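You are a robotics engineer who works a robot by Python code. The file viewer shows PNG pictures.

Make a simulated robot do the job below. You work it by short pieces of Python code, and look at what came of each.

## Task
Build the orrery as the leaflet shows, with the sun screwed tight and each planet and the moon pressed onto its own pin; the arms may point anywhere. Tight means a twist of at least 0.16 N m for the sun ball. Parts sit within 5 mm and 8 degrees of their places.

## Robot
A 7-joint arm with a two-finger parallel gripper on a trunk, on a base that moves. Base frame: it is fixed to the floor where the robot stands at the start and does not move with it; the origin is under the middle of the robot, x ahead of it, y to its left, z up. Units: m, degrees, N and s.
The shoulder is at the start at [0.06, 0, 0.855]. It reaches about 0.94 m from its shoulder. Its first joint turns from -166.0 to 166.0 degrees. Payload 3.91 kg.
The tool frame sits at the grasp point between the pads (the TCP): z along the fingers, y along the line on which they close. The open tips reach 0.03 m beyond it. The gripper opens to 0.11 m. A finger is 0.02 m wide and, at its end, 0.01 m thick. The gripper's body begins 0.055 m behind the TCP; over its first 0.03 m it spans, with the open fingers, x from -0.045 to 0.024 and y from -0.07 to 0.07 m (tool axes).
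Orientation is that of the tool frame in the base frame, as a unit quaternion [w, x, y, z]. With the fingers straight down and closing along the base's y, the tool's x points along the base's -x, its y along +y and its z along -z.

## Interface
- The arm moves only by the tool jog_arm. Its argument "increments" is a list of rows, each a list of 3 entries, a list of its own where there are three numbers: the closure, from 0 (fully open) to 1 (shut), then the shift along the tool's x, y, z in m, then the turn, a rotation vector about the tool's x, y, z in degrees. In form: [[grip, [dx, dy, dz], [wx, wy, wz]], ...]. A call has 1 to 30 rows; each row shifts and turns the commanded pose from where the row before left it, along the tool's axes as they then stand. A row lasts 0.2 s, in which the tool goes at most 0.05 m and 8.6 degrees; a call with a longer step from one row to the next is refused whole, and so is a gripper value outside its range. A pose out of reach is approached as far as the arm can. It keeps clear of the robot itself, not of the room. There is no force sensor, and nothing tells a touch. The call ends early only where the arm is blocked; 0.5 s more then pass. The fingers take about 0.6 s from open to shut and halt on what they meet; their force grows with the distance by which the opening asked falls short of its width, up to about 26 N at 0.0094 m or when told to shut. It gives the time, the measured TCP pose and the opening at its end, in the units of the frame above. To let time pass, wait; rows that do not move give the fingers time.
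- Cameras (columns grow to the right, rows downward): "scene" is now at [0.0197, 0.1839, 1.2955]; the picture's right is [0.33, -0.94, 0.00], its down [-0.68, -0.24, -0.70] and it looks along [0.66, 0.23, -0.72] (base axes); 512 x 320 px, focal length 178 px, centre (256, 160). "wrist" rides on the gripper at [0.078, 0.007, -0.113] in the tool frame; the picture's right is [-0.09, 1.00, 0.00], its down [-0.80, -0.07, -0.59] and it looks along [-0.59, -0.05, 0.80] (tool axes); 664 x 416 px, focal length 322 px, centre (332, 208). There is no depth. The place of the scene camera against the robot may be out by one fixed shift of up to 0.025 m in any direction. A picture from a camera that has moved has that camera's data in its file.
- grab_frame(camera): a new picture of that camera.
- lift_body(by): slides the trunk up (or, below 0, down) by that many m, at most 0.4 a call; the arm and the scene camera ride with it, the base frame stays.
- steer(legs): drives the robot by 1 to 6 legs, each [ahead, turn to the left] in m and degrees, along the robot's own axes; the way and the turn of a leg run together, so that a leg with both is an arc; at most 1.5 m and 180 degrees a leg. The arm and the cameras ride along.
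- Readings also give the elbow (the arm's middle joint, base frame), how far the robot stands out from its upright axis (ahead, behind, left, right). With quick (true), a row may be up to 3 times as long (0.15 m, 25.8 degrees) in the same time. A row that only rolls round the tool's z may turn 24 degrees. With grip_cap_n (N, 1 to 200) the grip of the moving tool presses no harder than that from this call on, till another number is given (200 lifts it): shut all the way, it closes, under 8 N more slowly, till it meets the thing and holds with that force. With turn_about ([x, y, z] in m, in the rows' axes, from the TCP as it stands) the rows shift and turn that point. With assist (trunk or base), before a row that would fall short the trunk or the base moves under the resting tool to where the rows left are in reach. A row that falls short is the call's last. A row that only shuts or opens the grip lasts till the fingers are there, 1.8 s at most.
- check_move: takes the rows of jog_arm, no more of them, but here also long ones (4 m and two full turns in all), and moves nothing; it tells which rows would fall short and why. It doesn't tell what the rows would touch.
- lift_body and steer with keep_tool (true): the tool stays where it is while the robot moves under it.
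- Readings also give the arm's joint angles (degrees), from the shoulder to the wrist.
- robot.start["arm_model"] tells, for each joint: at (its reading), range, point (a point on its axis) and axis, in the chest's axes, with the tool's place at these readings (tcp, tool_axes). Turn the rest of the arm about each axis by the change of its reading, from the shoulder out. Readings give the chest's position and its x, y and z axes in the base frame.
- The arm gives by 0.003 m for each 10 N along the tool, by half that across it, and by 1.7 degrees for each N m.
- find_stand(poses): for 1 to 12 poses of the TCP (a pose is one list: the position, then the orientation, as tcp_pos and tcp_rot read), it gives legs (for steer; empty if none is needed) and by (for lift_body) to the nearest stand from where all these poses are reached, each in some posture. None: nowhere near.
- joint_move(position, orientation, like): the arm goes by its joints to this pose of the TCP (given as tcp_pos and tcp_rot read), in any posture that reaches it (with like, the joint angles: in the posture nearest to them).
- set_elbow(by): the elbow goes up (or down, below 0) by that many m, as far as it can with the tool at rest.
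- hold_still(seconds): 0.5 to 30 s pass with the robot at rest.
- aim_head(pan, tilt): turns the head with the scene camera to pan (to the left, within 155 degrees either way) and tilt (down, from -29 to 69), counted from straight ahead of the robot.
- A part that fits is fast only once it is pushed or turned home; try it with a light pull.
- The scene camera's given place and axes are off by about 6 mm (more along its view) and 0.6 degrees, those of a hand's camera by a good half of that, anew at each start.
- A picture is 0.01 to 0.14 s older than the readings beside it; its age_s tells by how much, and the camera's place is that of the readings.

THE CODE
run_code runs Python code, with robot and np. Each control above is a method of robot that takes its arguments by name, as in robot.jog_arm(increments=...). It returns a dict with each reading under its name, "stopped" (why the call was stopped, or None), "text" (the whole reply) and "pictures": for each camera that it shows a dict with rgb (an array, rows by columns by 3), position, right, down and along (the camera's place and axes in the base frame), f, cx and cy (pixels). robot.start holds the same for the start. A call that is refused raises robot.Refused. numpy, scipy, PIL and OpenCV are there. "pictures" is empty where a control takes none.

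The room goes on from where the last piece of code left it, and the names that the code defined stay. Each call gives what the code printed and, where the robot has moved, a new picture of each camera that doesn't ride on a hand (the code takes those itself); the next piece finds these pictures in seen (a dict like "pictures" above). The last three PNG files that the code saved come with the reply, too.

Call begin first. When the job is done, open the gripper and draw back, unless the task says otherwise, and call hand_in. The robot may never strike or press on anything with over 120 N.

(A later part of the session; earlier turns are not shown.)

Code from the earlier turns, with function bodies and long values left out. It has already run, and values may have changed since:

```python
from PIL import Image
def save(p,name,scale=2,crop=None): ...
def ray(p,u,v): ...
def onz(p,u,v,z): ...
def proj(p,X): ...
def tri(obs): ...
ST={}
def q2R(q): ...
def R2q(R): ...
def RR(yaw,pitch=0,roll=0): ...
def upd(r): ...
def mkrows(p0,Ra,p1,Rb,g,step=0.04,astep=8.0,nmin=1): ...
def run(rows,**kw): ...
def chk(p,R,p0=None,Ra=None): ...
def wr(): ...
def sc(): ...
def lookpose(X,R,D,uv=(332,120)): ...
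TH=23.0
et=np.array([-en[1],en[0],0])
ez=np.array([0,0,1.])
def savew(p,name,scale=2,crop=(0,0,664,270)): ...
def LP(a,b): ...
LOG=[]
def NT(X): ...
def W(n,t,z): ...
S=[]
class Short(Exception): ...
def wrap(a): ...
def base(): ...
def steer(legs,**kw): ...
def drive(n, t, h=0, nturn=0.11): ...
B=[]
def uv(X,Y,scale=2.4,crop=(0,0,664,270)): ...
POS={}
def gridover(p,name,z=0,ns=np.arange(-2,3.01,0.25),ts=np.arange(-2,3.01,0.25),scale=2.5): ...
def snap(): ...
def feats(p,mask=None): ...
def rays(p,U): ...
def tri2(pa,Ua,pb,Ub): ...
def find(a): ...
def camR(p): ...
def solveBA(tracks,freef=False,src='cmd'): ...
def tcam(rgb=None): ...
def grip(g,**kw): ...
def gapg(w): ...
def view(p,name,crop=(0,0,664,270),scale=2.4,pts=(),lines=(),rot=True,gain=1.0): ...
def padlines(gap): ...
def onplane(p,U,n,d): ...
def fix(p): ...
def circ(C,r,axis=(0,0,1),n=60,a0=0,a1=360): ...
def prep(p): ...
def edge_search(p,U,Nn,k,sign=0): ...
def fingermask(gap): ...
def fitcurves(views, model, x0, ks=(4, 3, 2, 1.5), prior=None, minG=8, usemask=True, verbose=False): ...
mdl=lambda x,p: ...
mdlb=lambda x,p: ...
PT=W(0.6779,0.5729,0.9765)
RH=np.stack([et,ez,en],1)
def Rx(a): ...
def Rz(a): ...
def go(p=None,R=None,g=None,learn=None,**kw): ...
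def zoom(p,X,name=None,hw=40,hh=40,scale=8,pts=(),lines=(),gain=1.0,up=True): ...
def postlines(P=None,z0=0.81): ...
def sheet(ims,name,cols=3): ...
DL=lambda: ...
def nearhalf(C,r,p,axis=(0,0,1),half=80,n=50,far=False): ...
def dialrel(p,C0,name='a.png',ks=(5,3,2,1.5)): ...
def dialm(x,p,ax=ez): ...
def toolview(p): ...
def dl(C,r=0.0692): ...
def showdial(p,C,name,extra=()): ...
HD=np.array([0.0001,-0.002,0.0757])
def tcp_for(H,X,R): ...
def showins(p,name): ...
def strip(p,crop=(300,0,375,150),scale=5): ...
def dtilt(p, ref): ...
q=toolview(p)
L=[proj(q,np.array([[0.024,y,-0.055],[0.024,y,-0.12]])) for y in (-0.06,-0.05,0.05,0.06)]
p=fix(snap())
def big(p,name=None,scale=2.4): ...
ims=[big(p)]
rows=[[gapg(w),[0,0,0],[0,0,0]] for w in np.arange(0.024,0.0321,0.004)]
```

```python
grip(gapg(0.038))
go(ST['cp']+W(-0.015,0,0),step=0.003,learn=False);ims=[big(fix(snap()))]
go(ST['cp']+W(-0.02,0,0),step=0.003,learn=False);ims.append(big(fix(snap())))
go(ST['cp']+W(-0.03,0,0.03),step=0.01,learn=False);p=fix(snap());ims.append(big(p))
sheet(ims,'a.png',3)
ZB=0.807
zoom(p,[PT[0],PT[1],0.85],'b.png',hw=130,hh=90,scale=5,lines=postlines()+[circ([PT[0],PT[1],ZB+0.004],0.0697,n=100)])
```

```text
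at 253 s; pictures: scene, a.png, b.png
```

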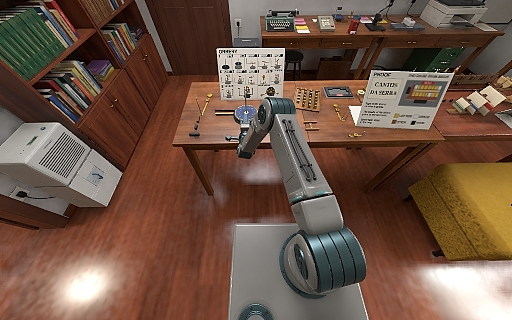

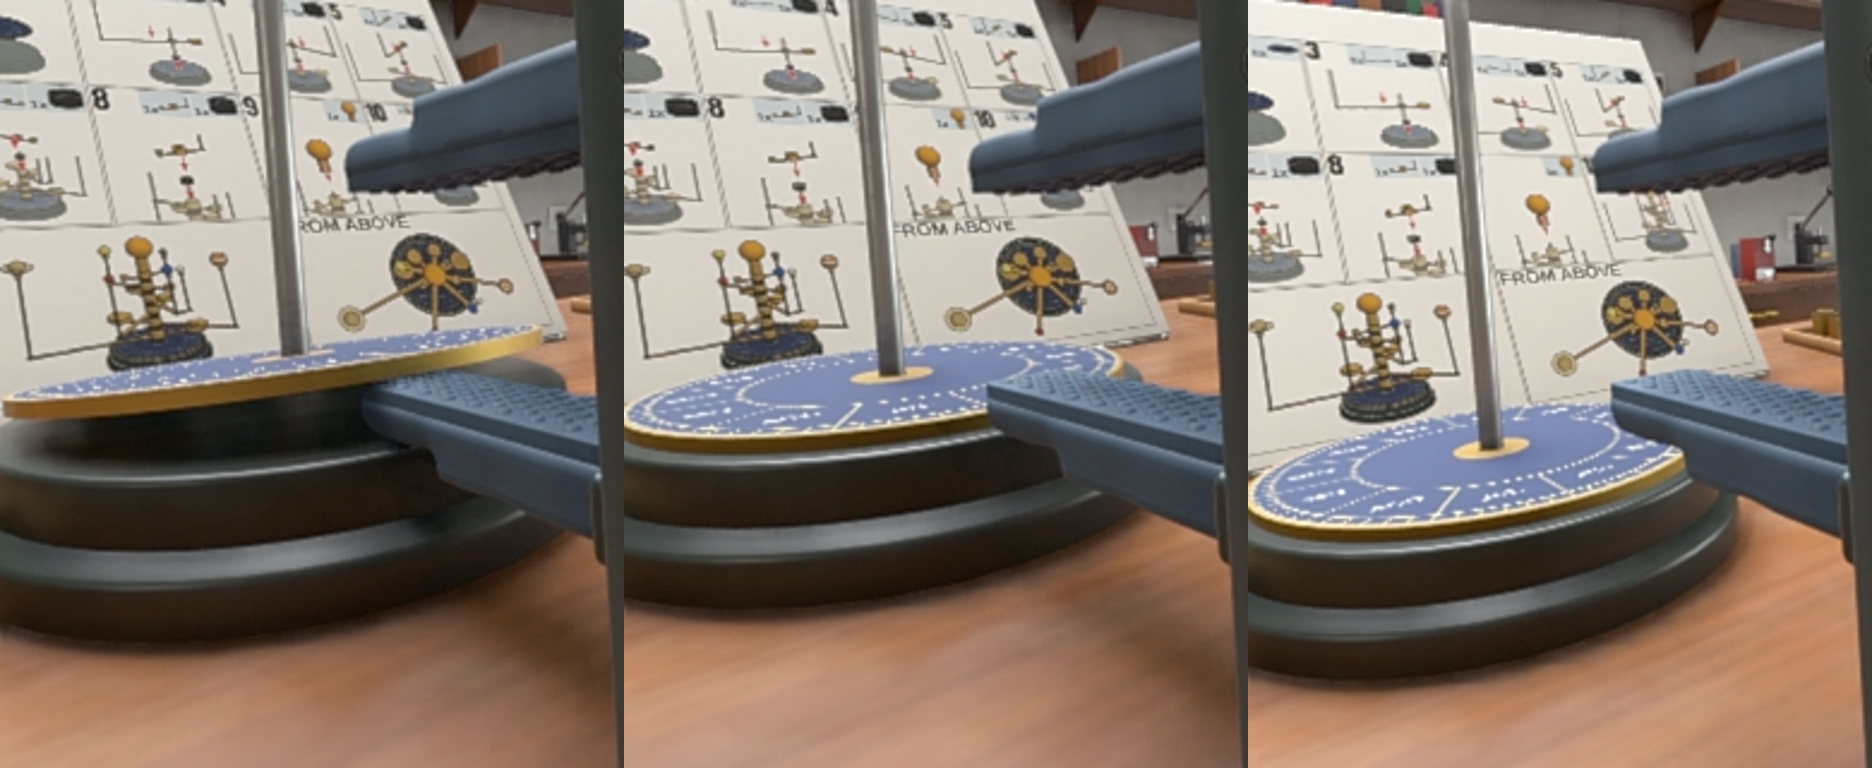

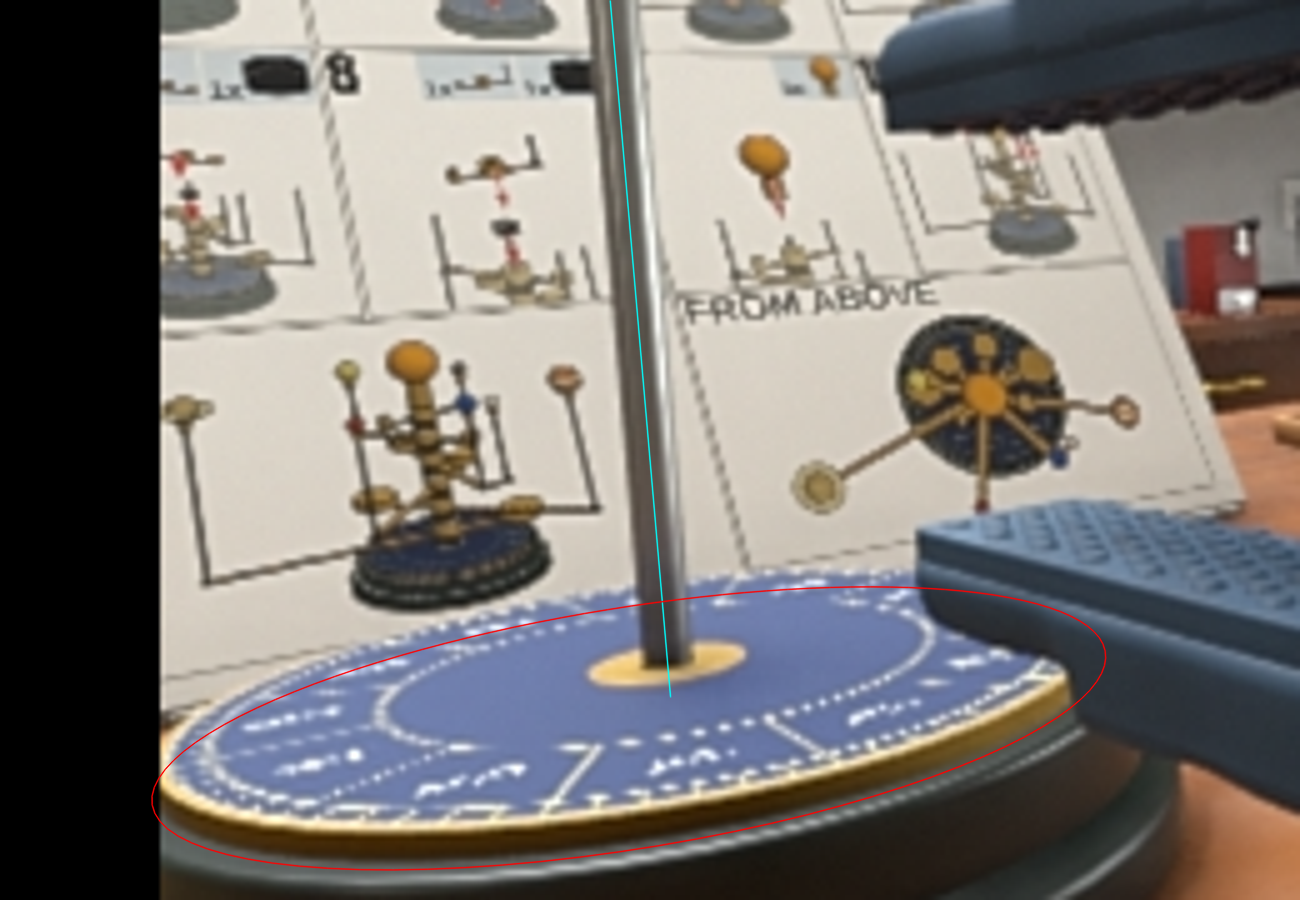

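```python
go(W(0.42,0.45,1.08),RH,g=0.0)
go(W(0.40,0.38,1.10),RR(TH,90));go(W(0.35,0.38,1.12),RR(TH,45));go(W(0.2,0.38,1.2),RR(TH,0))
def rframe():
    r=ST['r'];A=np.array(r['chest axes']);C=np.array(r['chest position']);return C,A,np.degrees(np.arctan2(A[0,1],A[0,0]))
def tuck(z=1.22,d=0.30):
    C,A,h=rframe();P=C+A[0]*d;P[2]=z;go(P,RR(h,0))
tuck();print(ST['r']['text'])
def goto(n,t,back=False):
    n0,t0,h0=base();d=np.hypot(n-n0,t-t0)
    if d<0.012: return
    for it in range(2):
        a=np.degrees(np.arctan2(t-t0,n-n0))+(180 if back else 0)
        if abs(wrap(a-h0))>(0.8 if d>0.5 else 2.5): steer([[0,wrap(a-h0)]]);n0,t0,h0=base()
    d=np.hypot(n-n0,t-t0)
    if d>1.0:
        steer([[d/2*(-1 if back else 1),0]]);return goto(n,t,back)
    steer([[d*(-1 if back else 1),0]])
def face(h):
    for it in range(2):
        h0=base()[2]
        if abs(wrap(h-h0))>1.0: steer([[0,wrap(h-h0)]])
goto(0.05,0.38);goto(0.05,1.36);face(0);print(base())
robot.aim_head(pan=0,tilt=55);p=sc();gridover(p,'a.png')
```

```text
err [ 0.0033 -0.0028  0.0045] [-0.2254  0.2463  0.0017]
time_s: 261.9
tcp_pos: [-0.0621, 0.3848, 1.2221]
tcp_rot: [0.0, -0.189, 0.982, 0.0]
finger_gap: 0.1102
joint angles: [13.8, -22.2, 10.2, 129.7, 4.1, 72.3, -5.5]
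elbow: [-0.3922, 0.2828, 1.4947]
joints allow a turn about the tool's z of: [50.0, -260.0]
trunk travel left (down, up): [-0.577, 0.033]
robot x, y, heading: [-0.3374, 0.2699, 21.9]
stands out: [0.345, 0.259, 0.258, 0.258]
chest position: [-0.3381, 0.2705, 1.1313]
chest axes: [[0.9275, 0.3738, -0.0005], [-0.3738, 0.9275, 0.0001], [0.0005, 0.0001, 1.0]]
head pan, tilt: [-0.1, 54.9]
(np.float64(0.060041952152109015), np.float64(1.3765704064746431), -0.19999999999998863)
at 280 s; pictures: scene, a.png
```

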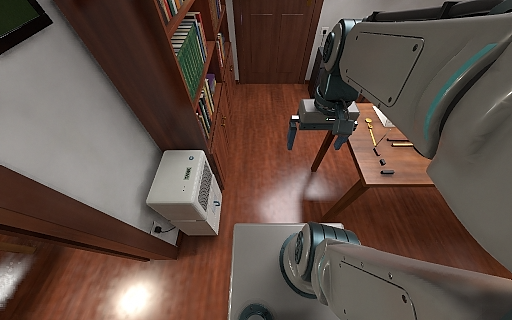

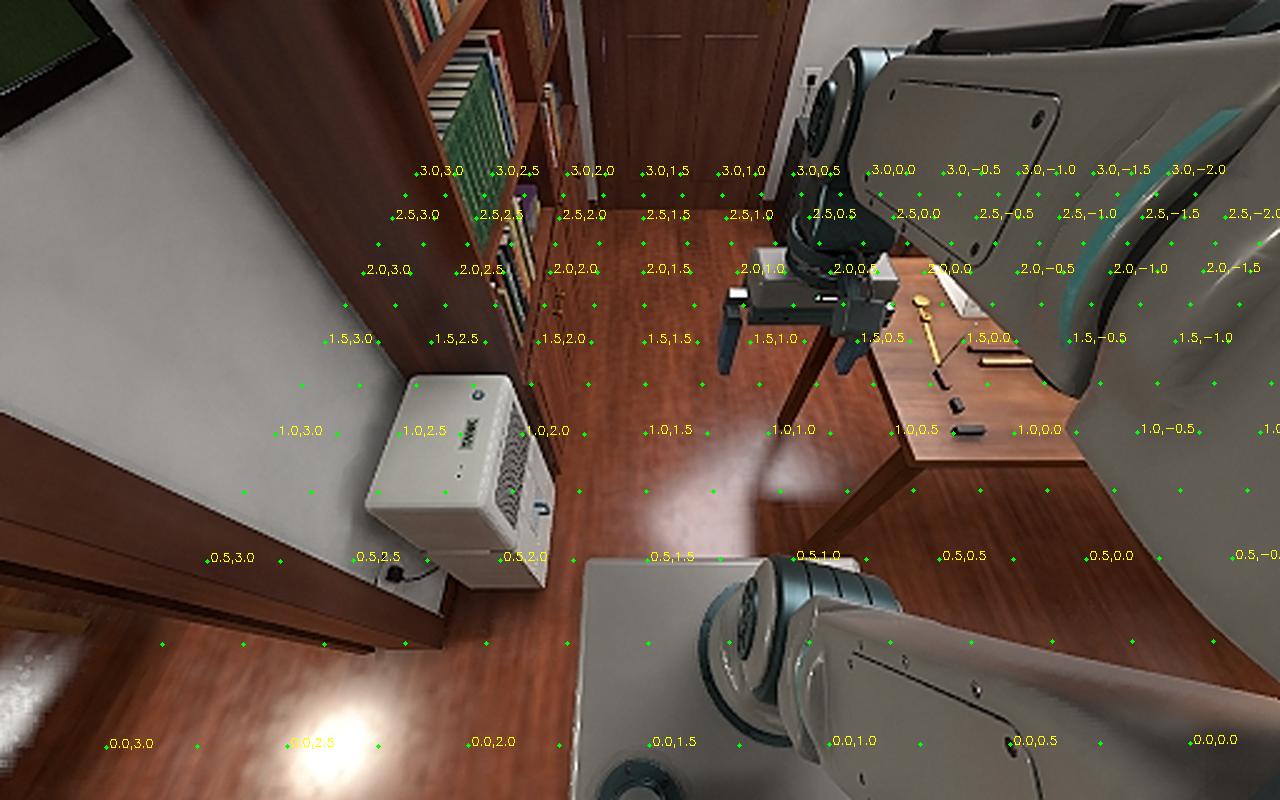

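```python
goto(1.50,1.37);face(-90);print(base())
robot.aim_head(pan=10,tilt=50);p=sc();gridover(p,'a.png')
```

```text
(np.float64(1.4944628805062965), np.float64(1.3819230039292434), -90.0)
at 294 s; pictures: scene, a.png
```

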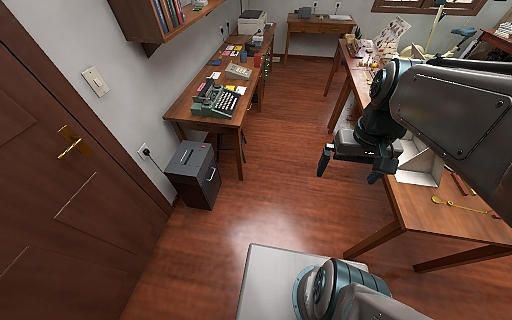

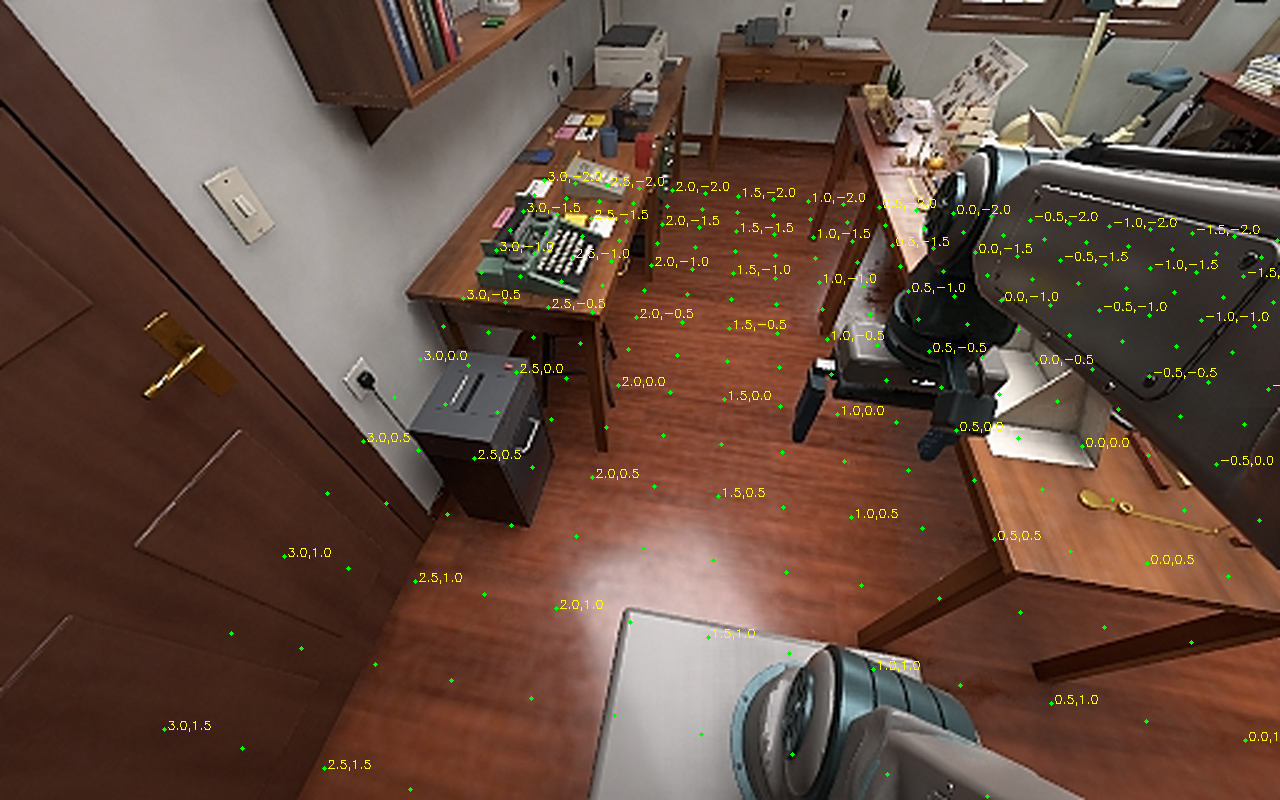

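```python
goto(1.50,-0.10);face(180);n0,t0,h0=base();steer([[n0-1.335,0]]);print(base())
robot.aim_head(pan=15,tilt=60)
TB=TH+180
BV=[]
for n,t,z,y in [(0.87,-0.30,0.95,0),(0.87,-0.44,0.95,0),(0.88,-0.37,0.92,60),(0.88,-0.37,0.92,-60)]:
    go(W(n+0.05,t,1.08),RR(TB+y,0)) if not BV else None
    go(W(n,t,z),RR(TB+y,0),verbose=True);BV.append(fix(snap()));print(ST['q'])
go(W(0.9,-0.35,1.0),RR(TB,0))
view(BV[0],'a.png');view(BV[1],'b.png');view(BV[2],'c.png')
```

```text
(np.float64(1.333509410773008), np.float64(-0.08880304825750425), 179.60000000000002)
err [0.0004 0.0013 0.0011] [ 0.2702 -0.1789  0.0692]
[-9.4, 34.7, 22.8, 115.0, -22.8, 34.9, 47.2]
err [-0.0003 -0.0028 -0.0007] [ 0.3596 -0.0437  0.0692]
[-25.0, 43.8, 23.1, 97.1, -23.0, 44.3, 58.9]
err [-0.0003 -0.0004  0.    ] [-0.0099 -0.1617  0.191 ]
[-8.9, 45.0, 35.1, 109.0, -40.0, 39.0, 8.0]
err [-0.0003 -0.0002  0.0004] [-0.2178 -0.2897 -0.0873]
[-30.2, 39.2, 6.9, 109.2, -7.8, 32.0, 102.1]
at 323 s; pictures: scene, a.png, b.png, c.png
```

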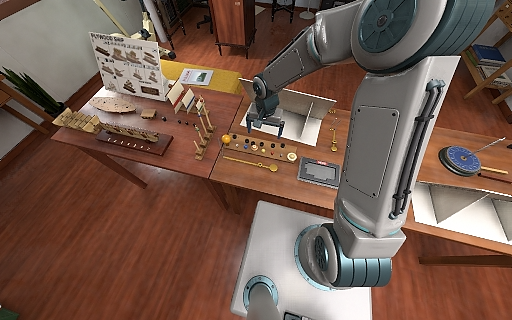

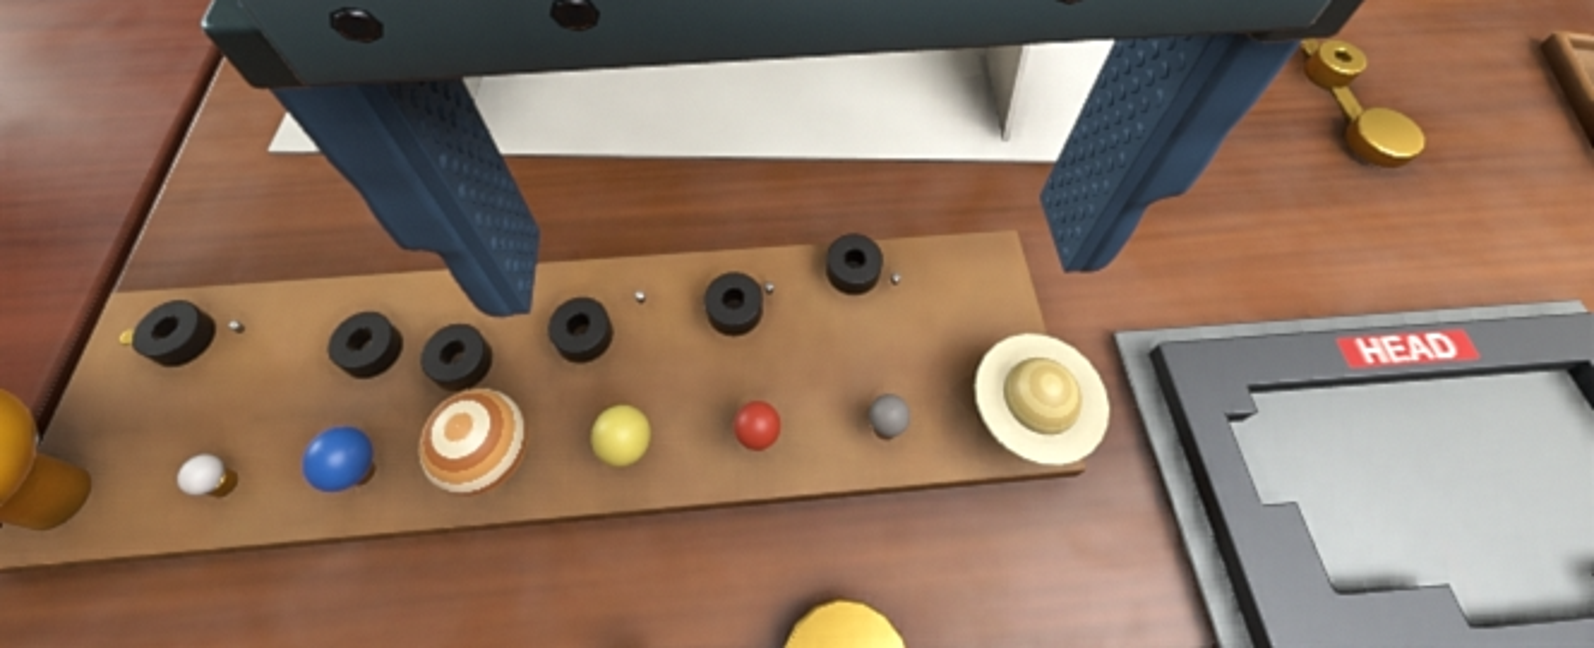

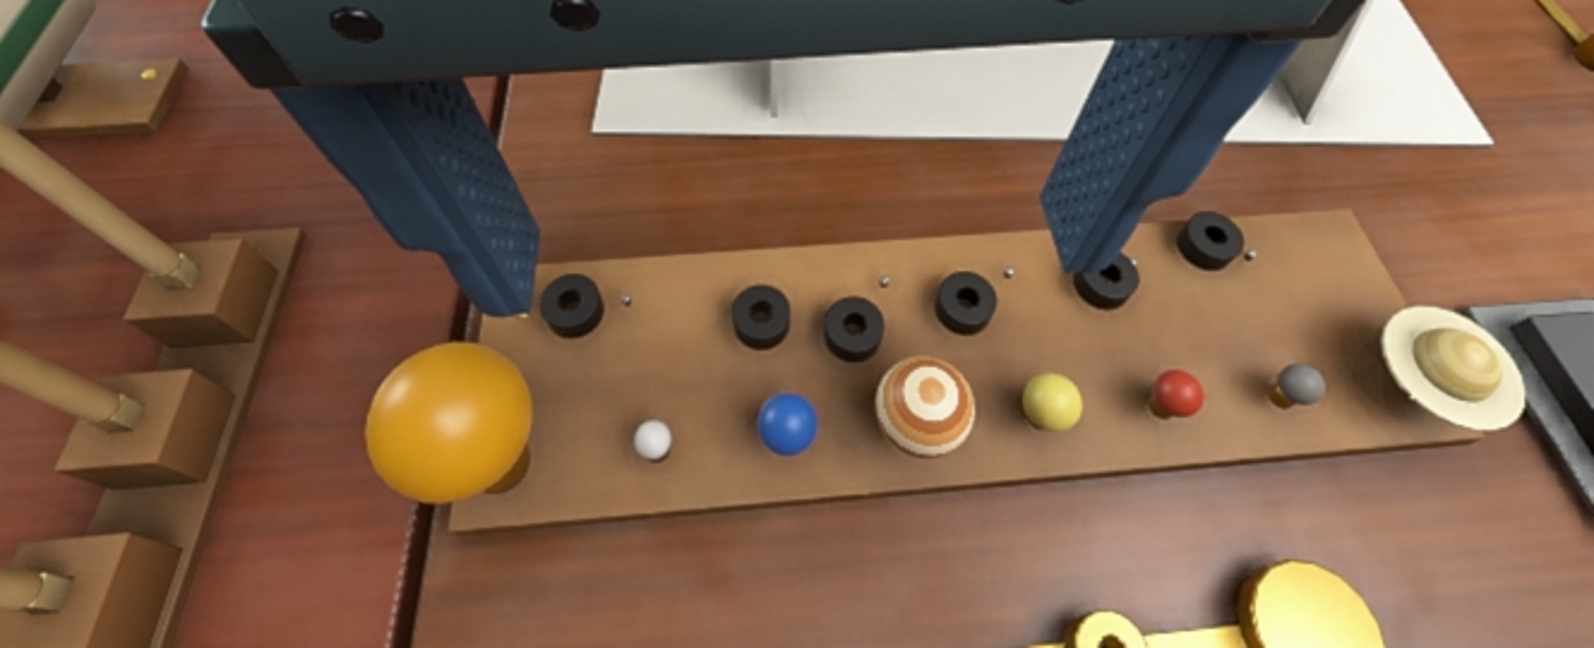

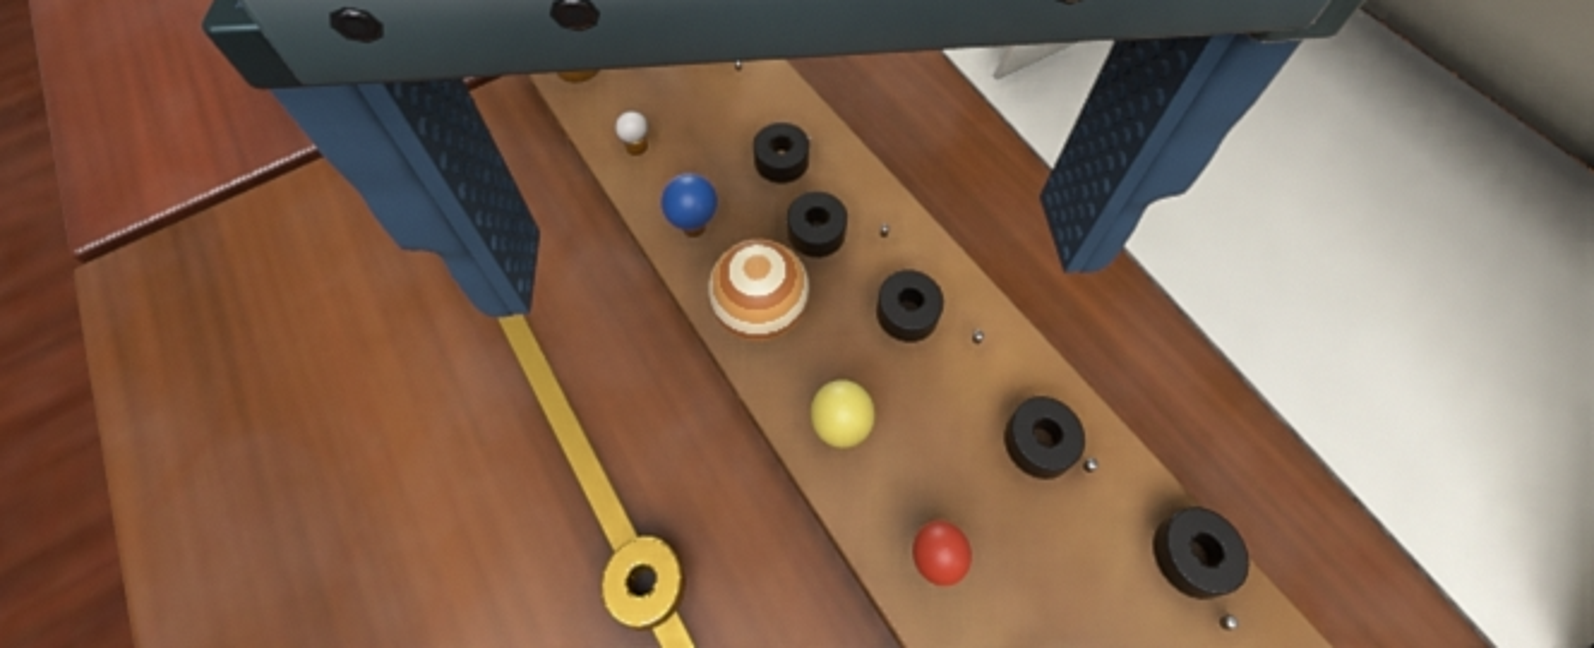

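```python
def cylsil(Ctop,r,h,p,ax=ez,n=24):
    Ctop=np.array(Ctop,float);ax=np.array(ax,float)
    return [(nearhalf(Ctop,r,p,ax,far=True,half=90,n=n),0),(nearhalf(Ctop-ax*h,r,p,ax,half=85,n=n),0)]
def sph(C,r,p,n=40):
    C=np.array(C,float);d=C-p['position'];D=np.linalg.norm(d);d=d/D
    return circ(C-d*r*r/D,r*np.sqrt(1-(r/D)**2),d,n=n)
g0=dict(sp1=((854,259),(1214,236),(1205,548)),sp2=((734,298),None,(1046,432)),sp3=((579,324),(968,297),(911,299)),sp4=((454,351),(854,323),(817,217)),sp5=((360,339),(761,311),(782,146)),sp6=((168,327),(570,300),None),
 saturn=((1043,395),(1460,364),None),mercury=((889,413),(1301,383),None),mars=((757,425),(1178,393),(942,553)),venus=((621,435),(1052,401),(842,413)),jupiter=((471,440),(925,406),(758,288)),earth=((338,459),(787,423),(689,201)),moon=((201,475),(652,439),(631,127)),
 hub=(None,(1106,652),(641,580)),peg1=((896,278),(1251,254),(1230,621)),peg2=((770,288),None,(1091,464)),peg3=((641,296),(1009,272),(979,336)),peg4=(None,(884,281),(884,230)),peg6=((236,326),(627,300),(738,64)),bc=((1018,231),(1353,210),None),screw=((128,338),(523,314),None))
for k,v in g0.items():
    X,e=tri([(BV[i],*uv(*a)) for i,a in enumerate(v) if a]);POS[k]=X;print(k,NT(X),np.abs(e).max())
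POS['sun']=tri([(BV[1],*uv(449,422)),(fix(B[0]),*uv(1279,401)),(fix(B[1]),*uv(1002,420))])[0];print(NT(POS['sun']))
SPd={}
for k in range(1,7):
    m=lambda x,p:cylsil(x[:3],x[3],x[4],p)+[(circ(x[:3],x[5],n=16),0)]
    x=fitcurves(BV,m,[*POS[f'sp{k}'],0.0105,0.011,0.004],ks=(3,2,1.5),minG=5);POS[f'sp{k}']=x[:3];SPd[k]=x;print(k,NT(x[:3]),x[3:])
RAD={}
for k,r0 in dict(saturn=0.013,mercury=0.007,mars=0.0075,venus=0.0095,jupiter=0.017,earth=0.0095,moon=0.006,sun=0.022).items():
    m=lambda x,p:[(sph(x[:3],x[3],p),0)] if k!='saturn' else [(circ(x[:3],x[3]),0)]
    x=fitcurves(BV+([fix(B[0]),fix(B[1])] if k=='sun' else []),m,[*POS[k],r0 if k!='saturn' else 0.022],ks=(4,3,2,1.5));POS[k]=x[:3];RAD[k]=x[3];print(k,NT(x[:3]),x[3])
p=BV[1]
L=[]
for k in range(1,7): L+=[(c,(0,255,0)) for c,_ in cylsil(SPd[k][:3],*SPd[k][3:5],p)]
for k in RAD: L.append((sph(POS[k],RAD[k],p),(0,255,255)))
view(p,'a.png',crop=(180,40,520,200),scale=4.6,lines=[(proj(p,a),c) for a,c in L],gain=1.3)
```

```text
sp1 [ 0.8122 -0.2707  0.8019] 1.7
sp2 [ 0.8496 -0.3152  0.8559] 0.2
sp3 [ 0.8303 -0.3736  0.8021] 1.5
sp4 [ 0.8367 -0.4172  0.8012] 1.6
sp5 [ 0.8292 -0.4507  0.8011] 1.2
sp6 [ 0.8176 -0.5211  0.8   ] 0.0
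saturn [ 0.8737 -0.217   0.8158] 0.2
mercury [ 0.8722 -0.2666  0.8053] 0.3
mars [ 0.873  -0.3113  0.8065] 1.3
venus [ 0.8728 -0.3556  0.8081] 1.5
jupiter [ 0.873  -0.4002  0.8162] 1.2
earth [ 0.8725 -0.4447  0.8081] 1.3
moon [ 0.8724 -0.4892  0.8032] 1.3
hub [ 0.9429 -0.3547  0.7918] 1.2
peg1 [ 0.818  -0.2546  0.795 ] 1.7
peg2 [ 0.8382 -0.3042  0.8373] 0.6
peg3 [ 0.8174 -0.3529  0.7942] 1.3
peg4 [ 0.8181 -0.4025  0.7947] 1.1
peg6 [ 0.8173 -0.5009  0.7944] 1.1
bc [ 0.7993 -0.1997  0.7919] 0.1
screw [ 0.8172 -0.5404  0.7917] 0.6
[ 0.872  -0.5422  0.838 ]
1 [ 0.8113 -0.2699  0.8017] [0.0107 0.0102 0.0039]
2 [ 0.8498 -0.315   0.857 ] [0.0082 0.0075 0.0032]
3 [ 0.8298 -0.3736  0.8017] [0.0108 0.0098 0.0041]
4 [ 0.8367 -0.4169  0.8017] [0.0108 0.0099 0.0042]
5 [ 0.8292 -0.4504  0.8019] [0.0107 0.0102 0.0042]
6 [ 0.8181 -0.5211  0.801 ] [0.0107 0.0106 0.0041]
saturn [ 0.8728 -0.2161  0.8118] 0.021881270219490427
mercury [ 0.8728 -0.2668  0.8047] 0.006885045441868288
mars [ 0.8725 -0.311   0.8054] 0.00772305258767262
venus [ 0.8725 -0.3556  0.8075] 0.009282158472270732
jupiter [ 0.8723 -0.4     0.8169] 0.015234637200203328
earth [ 0.872  -0.4445  0.8077] 0.009630419554002399
moon [ 0.8718 -0.4891  0.8033] 0.00568450997534968
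sun [ 0.8714 -0.542   0.8378] 0.021810187755542856
at 323 s; pictures: a.png
```

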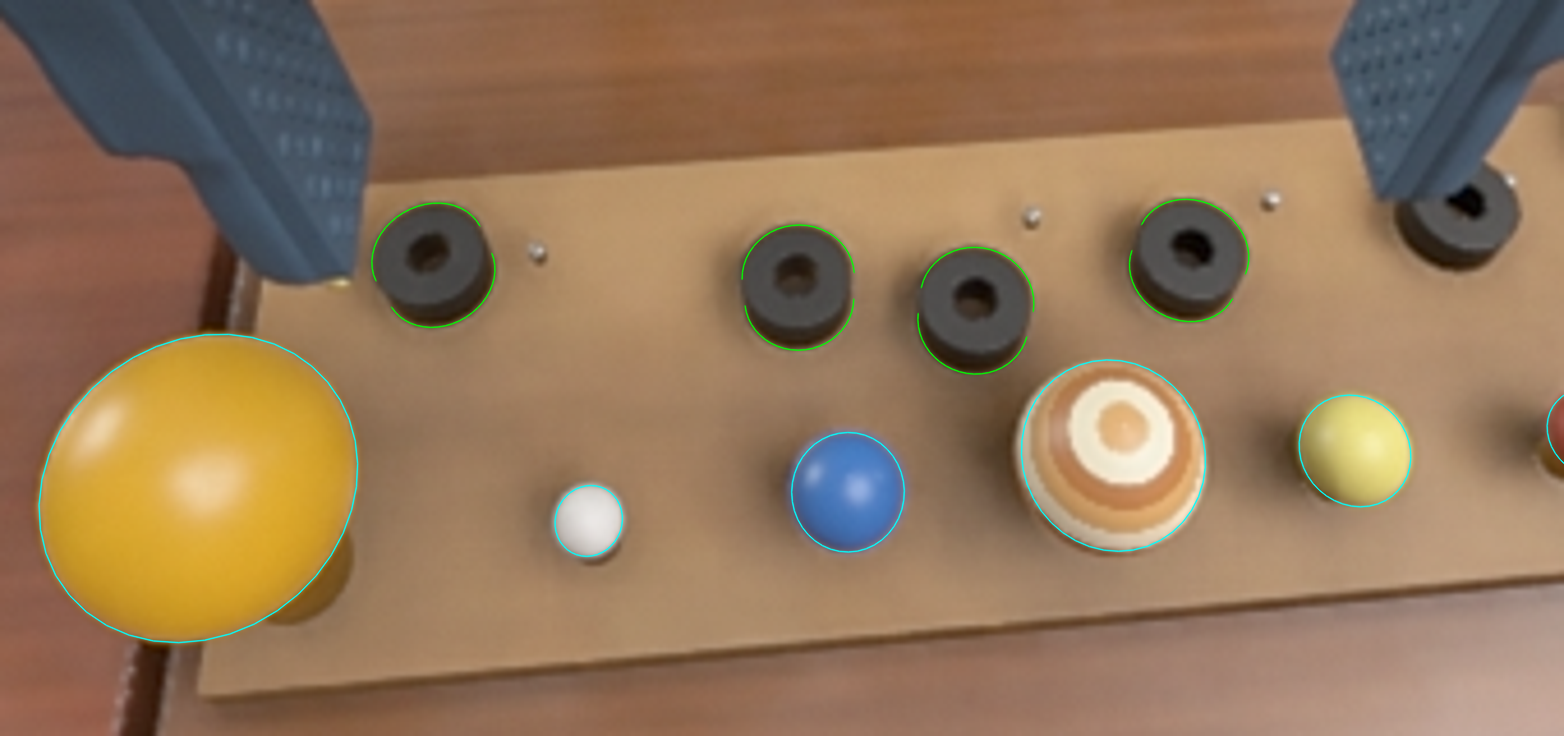

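```python
x=fitcurves(BV,lambda x,p:cylsil(x[:3],0.0108,0.0102,p)+[(circ(x[:3],0.0041,n=16),0)],onz(BV[0],*uv(734,298),0.8017),ks=(3,2,1.5),minG=5);POS['sp2']=x;print(NT(x))
POS['peg2']=onz(BV[0],*uv(770,288),0.7945);POS['peg5']=W(0.8175,-0.452,0.7945);print(NT(POS['peg2']))
a=tri([(BV[0],*uv(1006,140)),(BV[1],*uv(1308,123))])[0];print('strut foot',NT(a),NT(onz(BV[1],*uv(775,117),0.782)))
print('strut edge',NT(onplane(BV[1],uv(1365,0),et,a@et)),NT(onplane(BV[0],uv(1022,47),et,a@et)))
print('sign top',NT(onz(fix(S[2]),*uv(1407,58),1.05)),NT(tri([(fix(S[2]),*uv(1407,58)),(fix(S[4]),*uv(1499,294)),(fix(S[3]),*uv(1374,73))])[0]))
print('type tray',[NT(onz(fix(S[2]),*uv(*a),0.79)) for a in [(772,331),(532,288)]])
def rect_dist(c,x0,x1,y0,y1):
    dx=max(x0-c[0],0,c[0]-x1);dy=max(y0-c[1],0,c[1]-y1);return np.hypot(dx,dy)
def best_yaw(C,r,gap,obst,yaws,show=False):
    out=[]
    for y in yaws:
        R=RR(y,0);m=1
        for X,ro,tall in obst:
            c=R.T@(X-C)
            for s in (1,-1):
                m=min(m,rect_dist((c[0],s*c[1]),-0.01,0.01,r,gap/2+(0.0135 if tall else 0.01))-ro)
        out.append(m)
    return np.array(out)
onboard={f'sp{k}' for k in range(1,7)}|set(RAD)
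def obstacles(me):
    o=[(POS[f'peg{k}'],0.002,False) for k in range(1,7)]+[(POS['screw'],0.003,False)]
    for k in onboard:
        if k!=me: o.append((POS[k],0.011,False) if k.startswith('sp') else (POS[k],max(RAD[k],0.016 if k=='jupiter' else 0),k in('jupiter','sun','saturn')))
    return o
ys=np.arange(-90,91,15);print(ys)
for k in (1,2,3,6,5,4):
    print(k,(best_yaw(POS[f'sp{k}'],0.011,0.032,obstacles(f'sp{k}'),TB+ys)*1000).round(0));onboard.discard(f'sp{k}')
onboard|={f'sp{k}' for k in range(1,7)}
```

```text
[ 0.8242 -0.3172  0.8016]
[ 0.8175 -0.303   0.7945]
strut foot [ 0.7484 -0.1903  0.7855] [ 0.7227 -0.4379  0.782 ]
strut edge [ 0.7297 -0.1903  0.8452] [ 0.7332 -0.1903  0.8307]
sign top [ 0.7198 -0.0942  1.05  ] [ 0.7187 -0.0906  1.0522]
type tray [array([0.7041, 0.1059, 0.79  ]), array([0.7423, 0.2477, 0.79  ])]
[-90 -75 -60 -45 -30 -15   0  15  30  45  60  75  90]
1 [ 5.  1. -2. -2. -2. -2. -2. -2.  2.  5.  9.  9.  5.]
2 [ 4.  8.  9.  5.  2. -2. -2. -2. -2. -2. -2.  0.  4.]
3 [ 5. 11.  7.  1.  3.  3.  0. -2. -2. -2. -0.  3.  5.]
6 [ 4.  7.  3.  0. -3. -3. -3. -3. -3.  1.  4.  6.  4.]
5 [-2. -2. -2. -2. -4. -3. -4. -4.  2.  2. -0. -2. -2.]
4 [-7. -7. -6. -8. -3.  4.  7.  2. -2. -2. -2. -2. -7.]
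at 323 s; pictures: none, as the robot has not moved
```

```python
SR,SH=0.0108,0.0105
def spm(x,p,ax=ez): return cylsil(x[:3],SR,SH,p,ax)+[(circ(x[:3],0.0041,ax,n=16),0)]
def refit(p,model,X,zfix=True,ks=(5,3,2,1.5),minG=5):
    if zfix: return np.r_[fitcurves([p],lambda x,q:model(np.r_[x,X[2]],q),X[:2],ks=ks,minG=minG),X[2]]
    return fitcurves([p],model,X,ks=ks,minG=minG,prior=[0.01,0.01,0.002])
def nudge(d,step=0.004,**kw): return go(ST['cp']+np.array(d),step=step,learn=False,**kw)
def zm(p,X,model,hw=45,hh=40,scale=5,gain=1.4):
    return zoom(p,X,hw=hw,hh=hh,scale=scale,lines=[(c,(0,255,0)) for c,_ in model(X,p)],gain=gain,up=False)
def approach(X,model,R,H,gap,hs=(0.04,0.014),ims=None):
    # bring the tool point H (tool frame) to the feature X, from above
    X=np.array(X,float)
    go(X-R@H+ez*hs[0],R,g=gapg(gap),step=0.025)
    for h in list(hs[1:])+[0.0]:
        p=fix(snap());Xs=refit(p,model,X)
        if ims is not None: ims.append(zm(p,Xs,model))
        if np.linalg.norm(Xs-X)>0.005: raise Short(f'part moved? {NT(Xs-X)}')
        d=Xs-p['R']@H+ez*h-p['P']
        nudge([d[0],d[1],0]) if np.hypot(*d[:2])>0.001 else None
        nudge(d if np.hypot(*d[:2])<=0.001 else [0,0,d[2]],step=0.006)
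    p=fix(snap());Xs=refit(p,model,X);err=Xs-(p['P']+p['R']@H)
    if ims is not None: ims.append(zm(p,Xs,model))
    print('grasp error (tool axes, mm)',(p['R'].T@err*1000).round(1))
    return p,Xs
def pick_spacer(k,yaw,tip=0.009,gap=0.032):
    R=RR(yaw,0);X=POS[f'sp{k}'];H=np.array([0,0,0.03-tip]);ims=[]
    go(np.r_[X[:2],0.97],R,g=gapg(gap))
    p,Xs=approach(X,spm,R,H,gap,ims=ims)
    Ht=p['R'].T@(Xs-p['P'])
    grip(1.0,grip_cap_n=15);print('gap',ST['gap'])
    nudge([0,0,0.02],step=0.007);p=fix(snap());X2=p['P']+p['R']@np.array([Ht[0],0,Ht[2]]);ims.append(zm(p,X2,spm))
    return np.array([Ht[0],0,Ht[2]]),ims
Hs,ims=pick_spacer(1,TB+60);sheet(ims,'a.png',4);print(Hs,ST['q'])
```

```text
grasp error (tool axes, mm) [ 1.3 -0.5  0.2]
gap 0.0213
[0.0013 0.     0.0212] [-1.1, 53.7, 26.8, 104.8, -42.3, 32.1, -4.9]
at 332 s; pictures: scene, a.png
```

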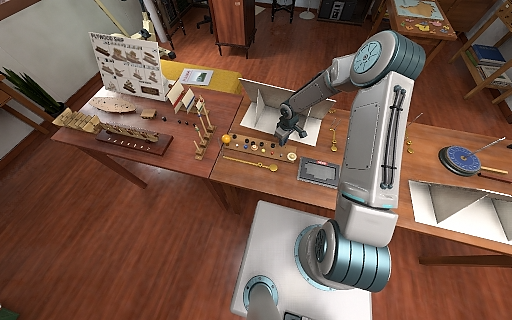

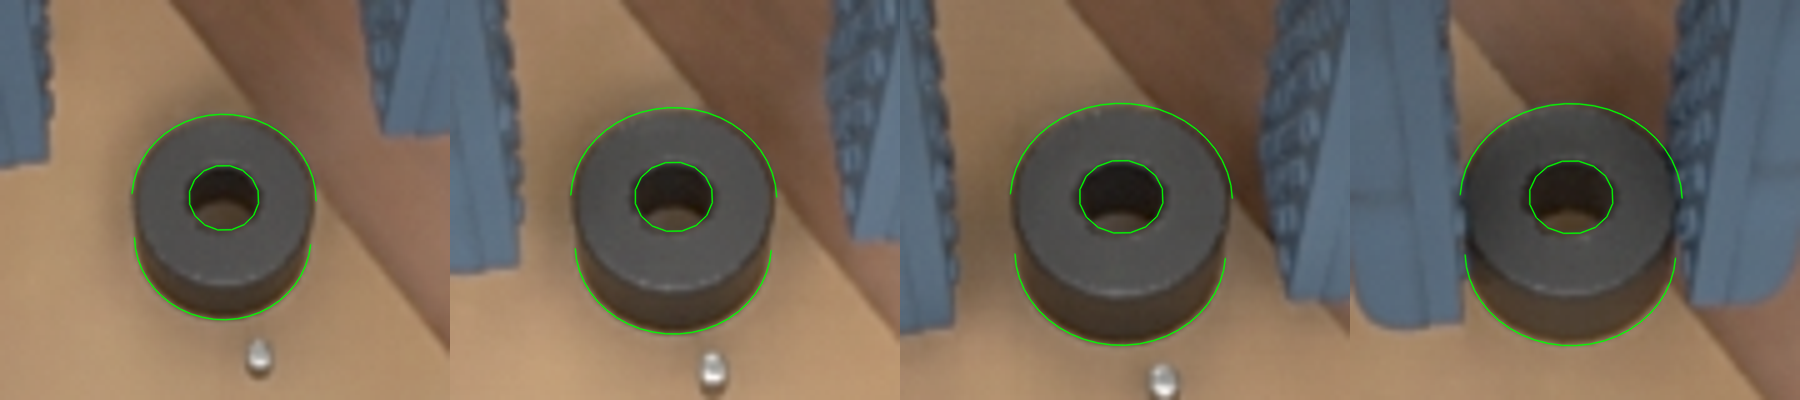

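```python
ZT=0.7805
def truepose():
    p=fix(snap());return p
def setdown(H,Xtop,R,gap,ims=None,model=None,up=0.06):
    # H: feature in tool frame; Xtop: where the feature ends when the part rests
    go(Xtop-R@H+ez*0.012,R,step=0.025)
    p=truepose();d=Xtop+ez*0.004-(p['P']+p['R']@H);nudge(d)
    p2=truepose();d2=Xtop+ez*0.0002-(p2['P']+p2['R']@H)
    nudge([0,0,0.5*d2[2]+0.5*(-0.0038)],step=0.002)
    p=truepose();print('rest error',NT(p['P']+p['R']@H-Xtop)*1000)
    w=ST['gap'];run([[gapg(x),[0,0,0],[0,0,0]] for x in (w-0.002,w+0.003,gap,gap)],grip_cap_n=200);ST['g']=gapg(gap)
    nudge(ez*0.015,step=0.006);p=truepose()
    Xs=Xtop
    if model is not None:
        Xs=refit(p,model,Xtop)
        if ims is not None: ims.append(zm(p,Xs,model))
    go(ST['cp']+ez*up,step=0.03)
    return Xs
STG={}
def stage(k,Hs,t,ims):
    R=RR(TB+90,0)
    go(np.r_[ST['cp'][:2],0.96],step=0.03);go(W(0.86,0.05,0.96),R);go(W(0.665,t,0.95),R)
    STG[k]=setdown(Hs,W(0.665,t,ZT+0.011),R,0.032,ims,spm);print(k,NT(STG[k]),ST['q'])
    go(W(0.67,t,0.96));go(W(0.86,0.05,0.97));onboard.discard(f'sp{k}')
ims=[];stage(1,Hs,0.225,ims)
Hs,im2=pick_spacer(2,TB-60);stage(2,Hs,0.195,im2)
sheet(ims+im2,'a.png',3)
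```

```text
rest error [1.4967 2.9798 0.4387]
1 [0.6666 0.2274 0.7915] [42.7, 72.7, 38.7, 53.4, -41.1, 64.9, -99.4]
grasp error (tool axes, mm) [-0.8  0.1  0.4]
gap 0.0212
rest error [-1.0915 -2.5125  0.3652]
2 [0.664  0.1919 0.7915] [42.0, 71.5, 40.0, 58.3, -43.1, 63.1, -94.4]
at 373 s; pictures: scene, a.png
```

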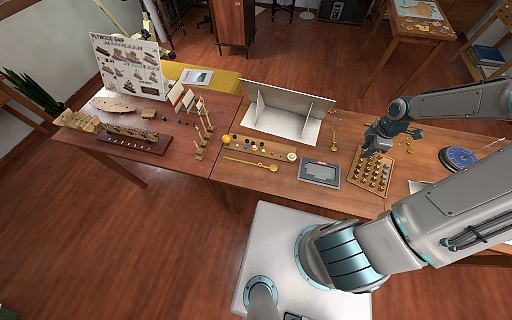

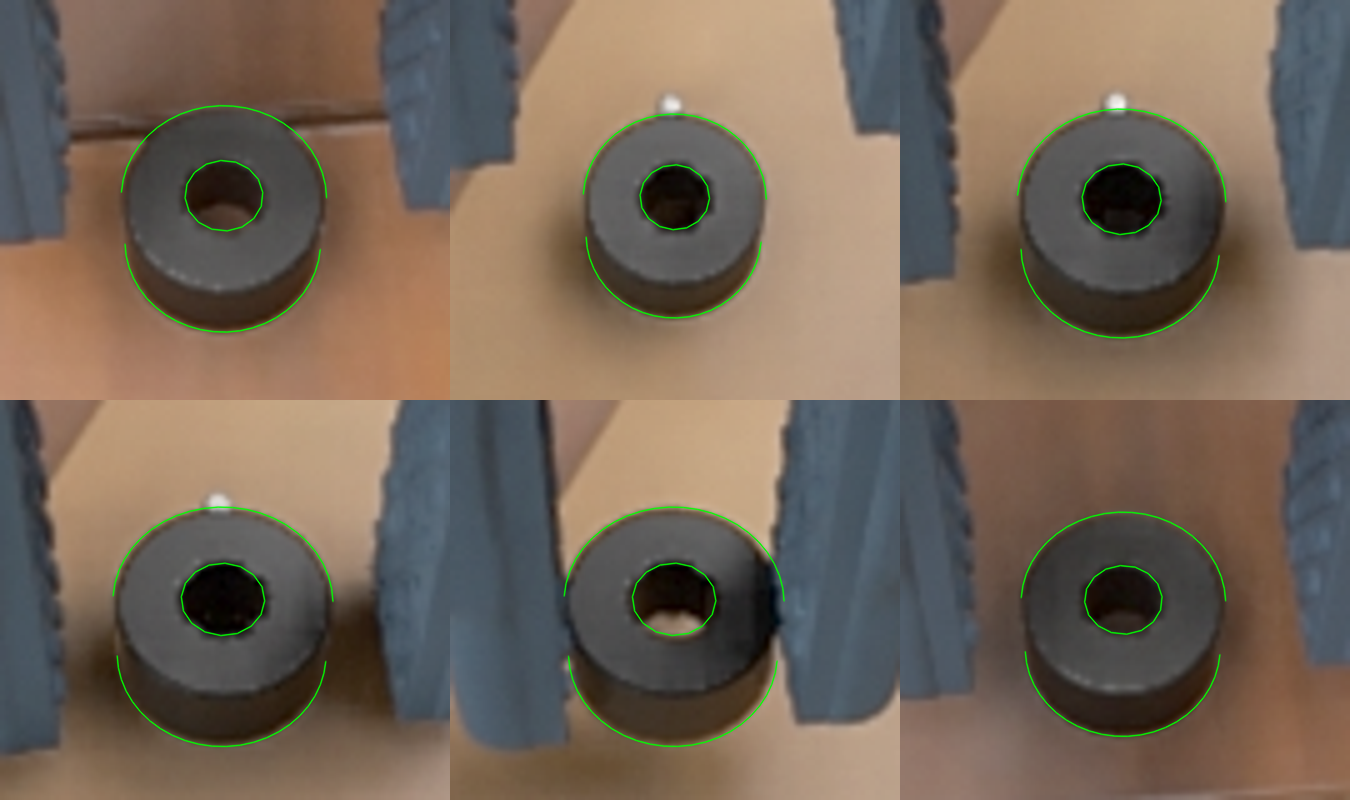

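```python
def elbow_up():
    upd(robot.set_elbow(by=0.1));ST['cp']=None
elbow_up();print(ST['q'])
Hs,im1=pick_spacer(3,TB-75);stage(3,Hs,0.16,im1)
elbow_up()
go(W(0.88,-0.3,1.0),RR(TB+40,0))
Hs,im2=pick_spacer(6,TB+75);print(ST['q'],NT(ST['r']['elbow']));stage(6,Hs,0.13,im2)
sheet([im1[2],im1[3],im1[4],im2[2],im2[3],im2[4]],'a.png',3)
```

```text
[35.8, 30.7, 20.9, 118.2, -18.7, 34.2, -92.2]
err [ 0.0037 -0.0019  0.0045] [ 0.1557 -0.2034  0.2017]
grasp error (tool axes, mm) [-0.2 -1.8  0.2]
gap 0.0207
err [ 0.0034 -0.0011  0.0055] [ 0.206  -0.1005  0.3048]
rest error [1.2091 0.8682 1.1153]
3 [0.6654 0.1596 0.7915] [31.9, 64.3, 19.9, 64.4, -22.0, 54.8, -100.5]
grasp error (tool axes, mm) [-0.1 -0.7  2.1]
gap 0.0212
[-41.4, 63.6, 4.5, 71.8, -6.0, 45.1, -27.2] [ 1.0094 -0.3245  1.2668]
rest error [-1.3173  1.4524  0.1888]
6 [0.6635 0.1324 0.7915] [24.3, 61.4, 8.9, 67.7, -10.0, 51.5, -104.1]
at 429 s; pictures: scene, a.png
```

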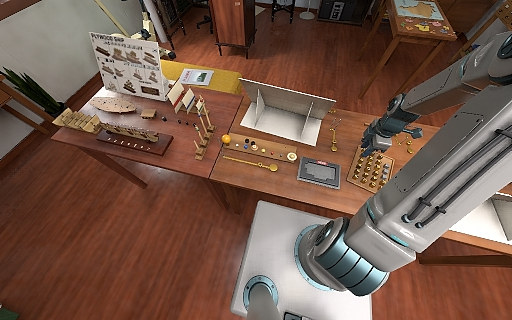

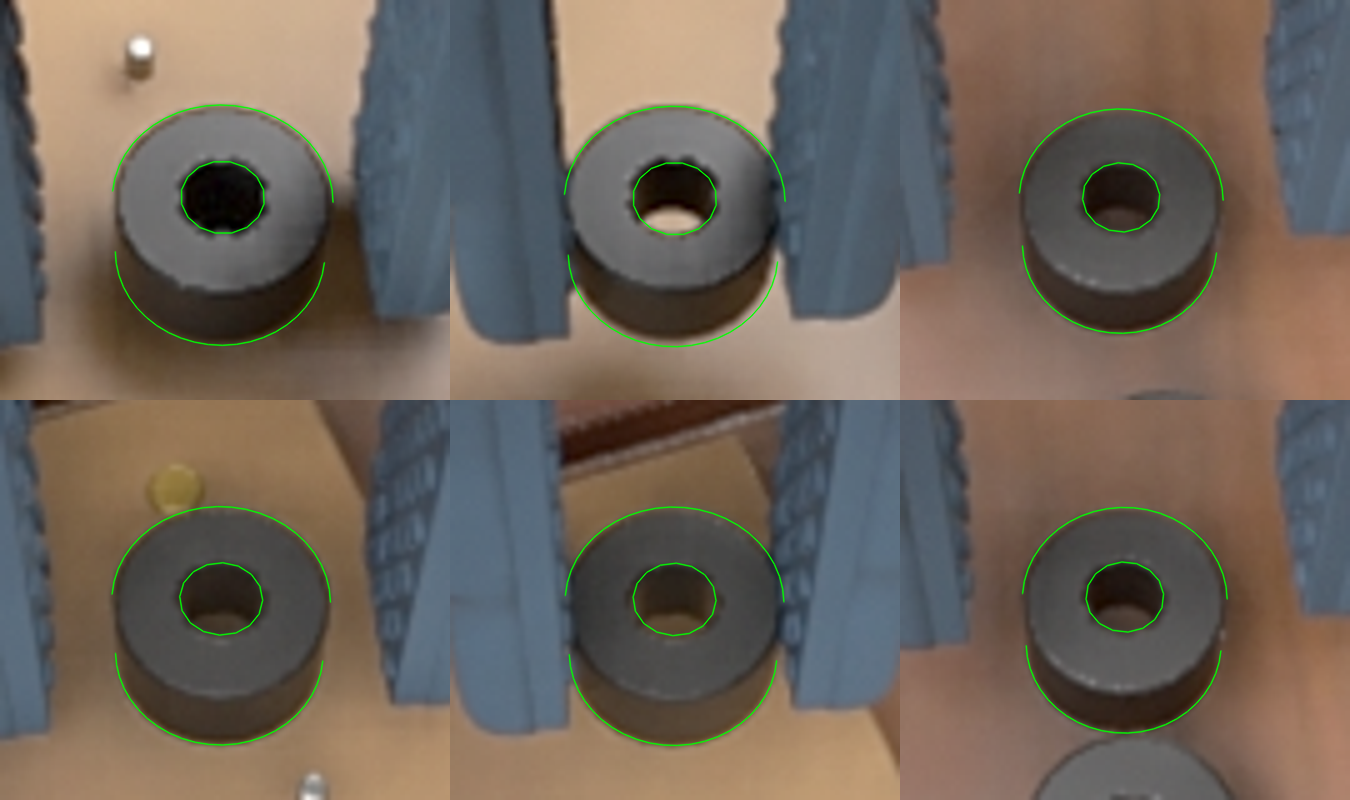

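```python
elbow_up()
go(W(0.88,-0.3,1.0),RR(TB+30,0))
ys=np.arange(20,60,5);print(ys,(best_yaw(POS['sp5'],0.011,0.030,[o for o in obstacles('sp5') if o[1]>0.004],TB+ys)*1000).round(1))
ys2=np.arange(-90,91,10);print(ys2,(best_yaw(POS['sp5'],0.011,0.030,[o for o in obstacles('sp5') if o[1]>0.004],TB+ys2)*1000).round(1))
```

```text
[20 25 30 35 40 45 50 55] [-1.6  0.2  2.3  4.4  6.3  8.   9.5 10.7]
[-90 -80 -70 -60 -50 -40 -30 -20 -10   0  10  20  30  40  50  60  70  80  90] [ 8.2  8.6  7.7  4.2  0.  -3.1 -3.2 -2.  -1.7 -2.5 -3.6 -1.6  2.3  6.3  9.5  9.3  7.1  6.9  8.2]
at 432 s; pictures: scene
```

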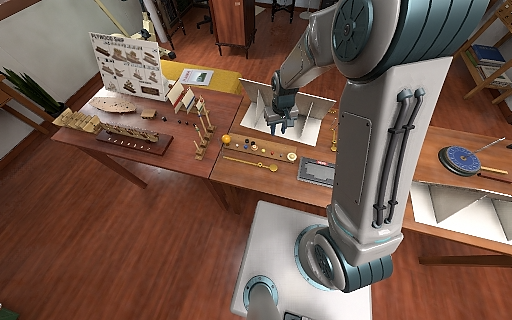

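```python
Hs,im1=pick_spacer(5,TB+40,tip=0.006,gap=0.031);stage(5,Hs,0.098,im1)
elbow_up()
go(W(0.88,-0.3,1.0),RR(TB,0))
Hs,im2=pick_spacer(4,TB,gap=0.032);stage(4,Hs,0.068,im2)
sheet([im1[2],im1[3],im1[4],im2[2],im2[3],im2[4]],'a.png',3)
go(W(0.73,0.14,0.96),RR(TB,0));p=fix(snap());view(p,'b.png')
```

```text
grasp error (tool axes, mm) [-1.1  2.   0.2]
gap 0.0204
rest error [-2.4036 -0.6779  1.124 ]
5 [0.6631 0.0976 0.7915] [24.0, 59.9, 12.6, 71.2, -14.2, 50.2, -98.6]
err [-0.0034 -0.0046 -0.0024] [ 0.     0.    -0.043]
grasp error (tool axes, mm) [0.7 1.3 0.3]
gap 0.0213
rest error [ 1.4445 -1.4932  0.9966]
4 [0.6665 0.0658 0.7915] [23.7, 59.2, 16.4, 74.7, -19.0, 48.6, -92.4]
at 483 s; pictures: scene, a.png, b.png
```

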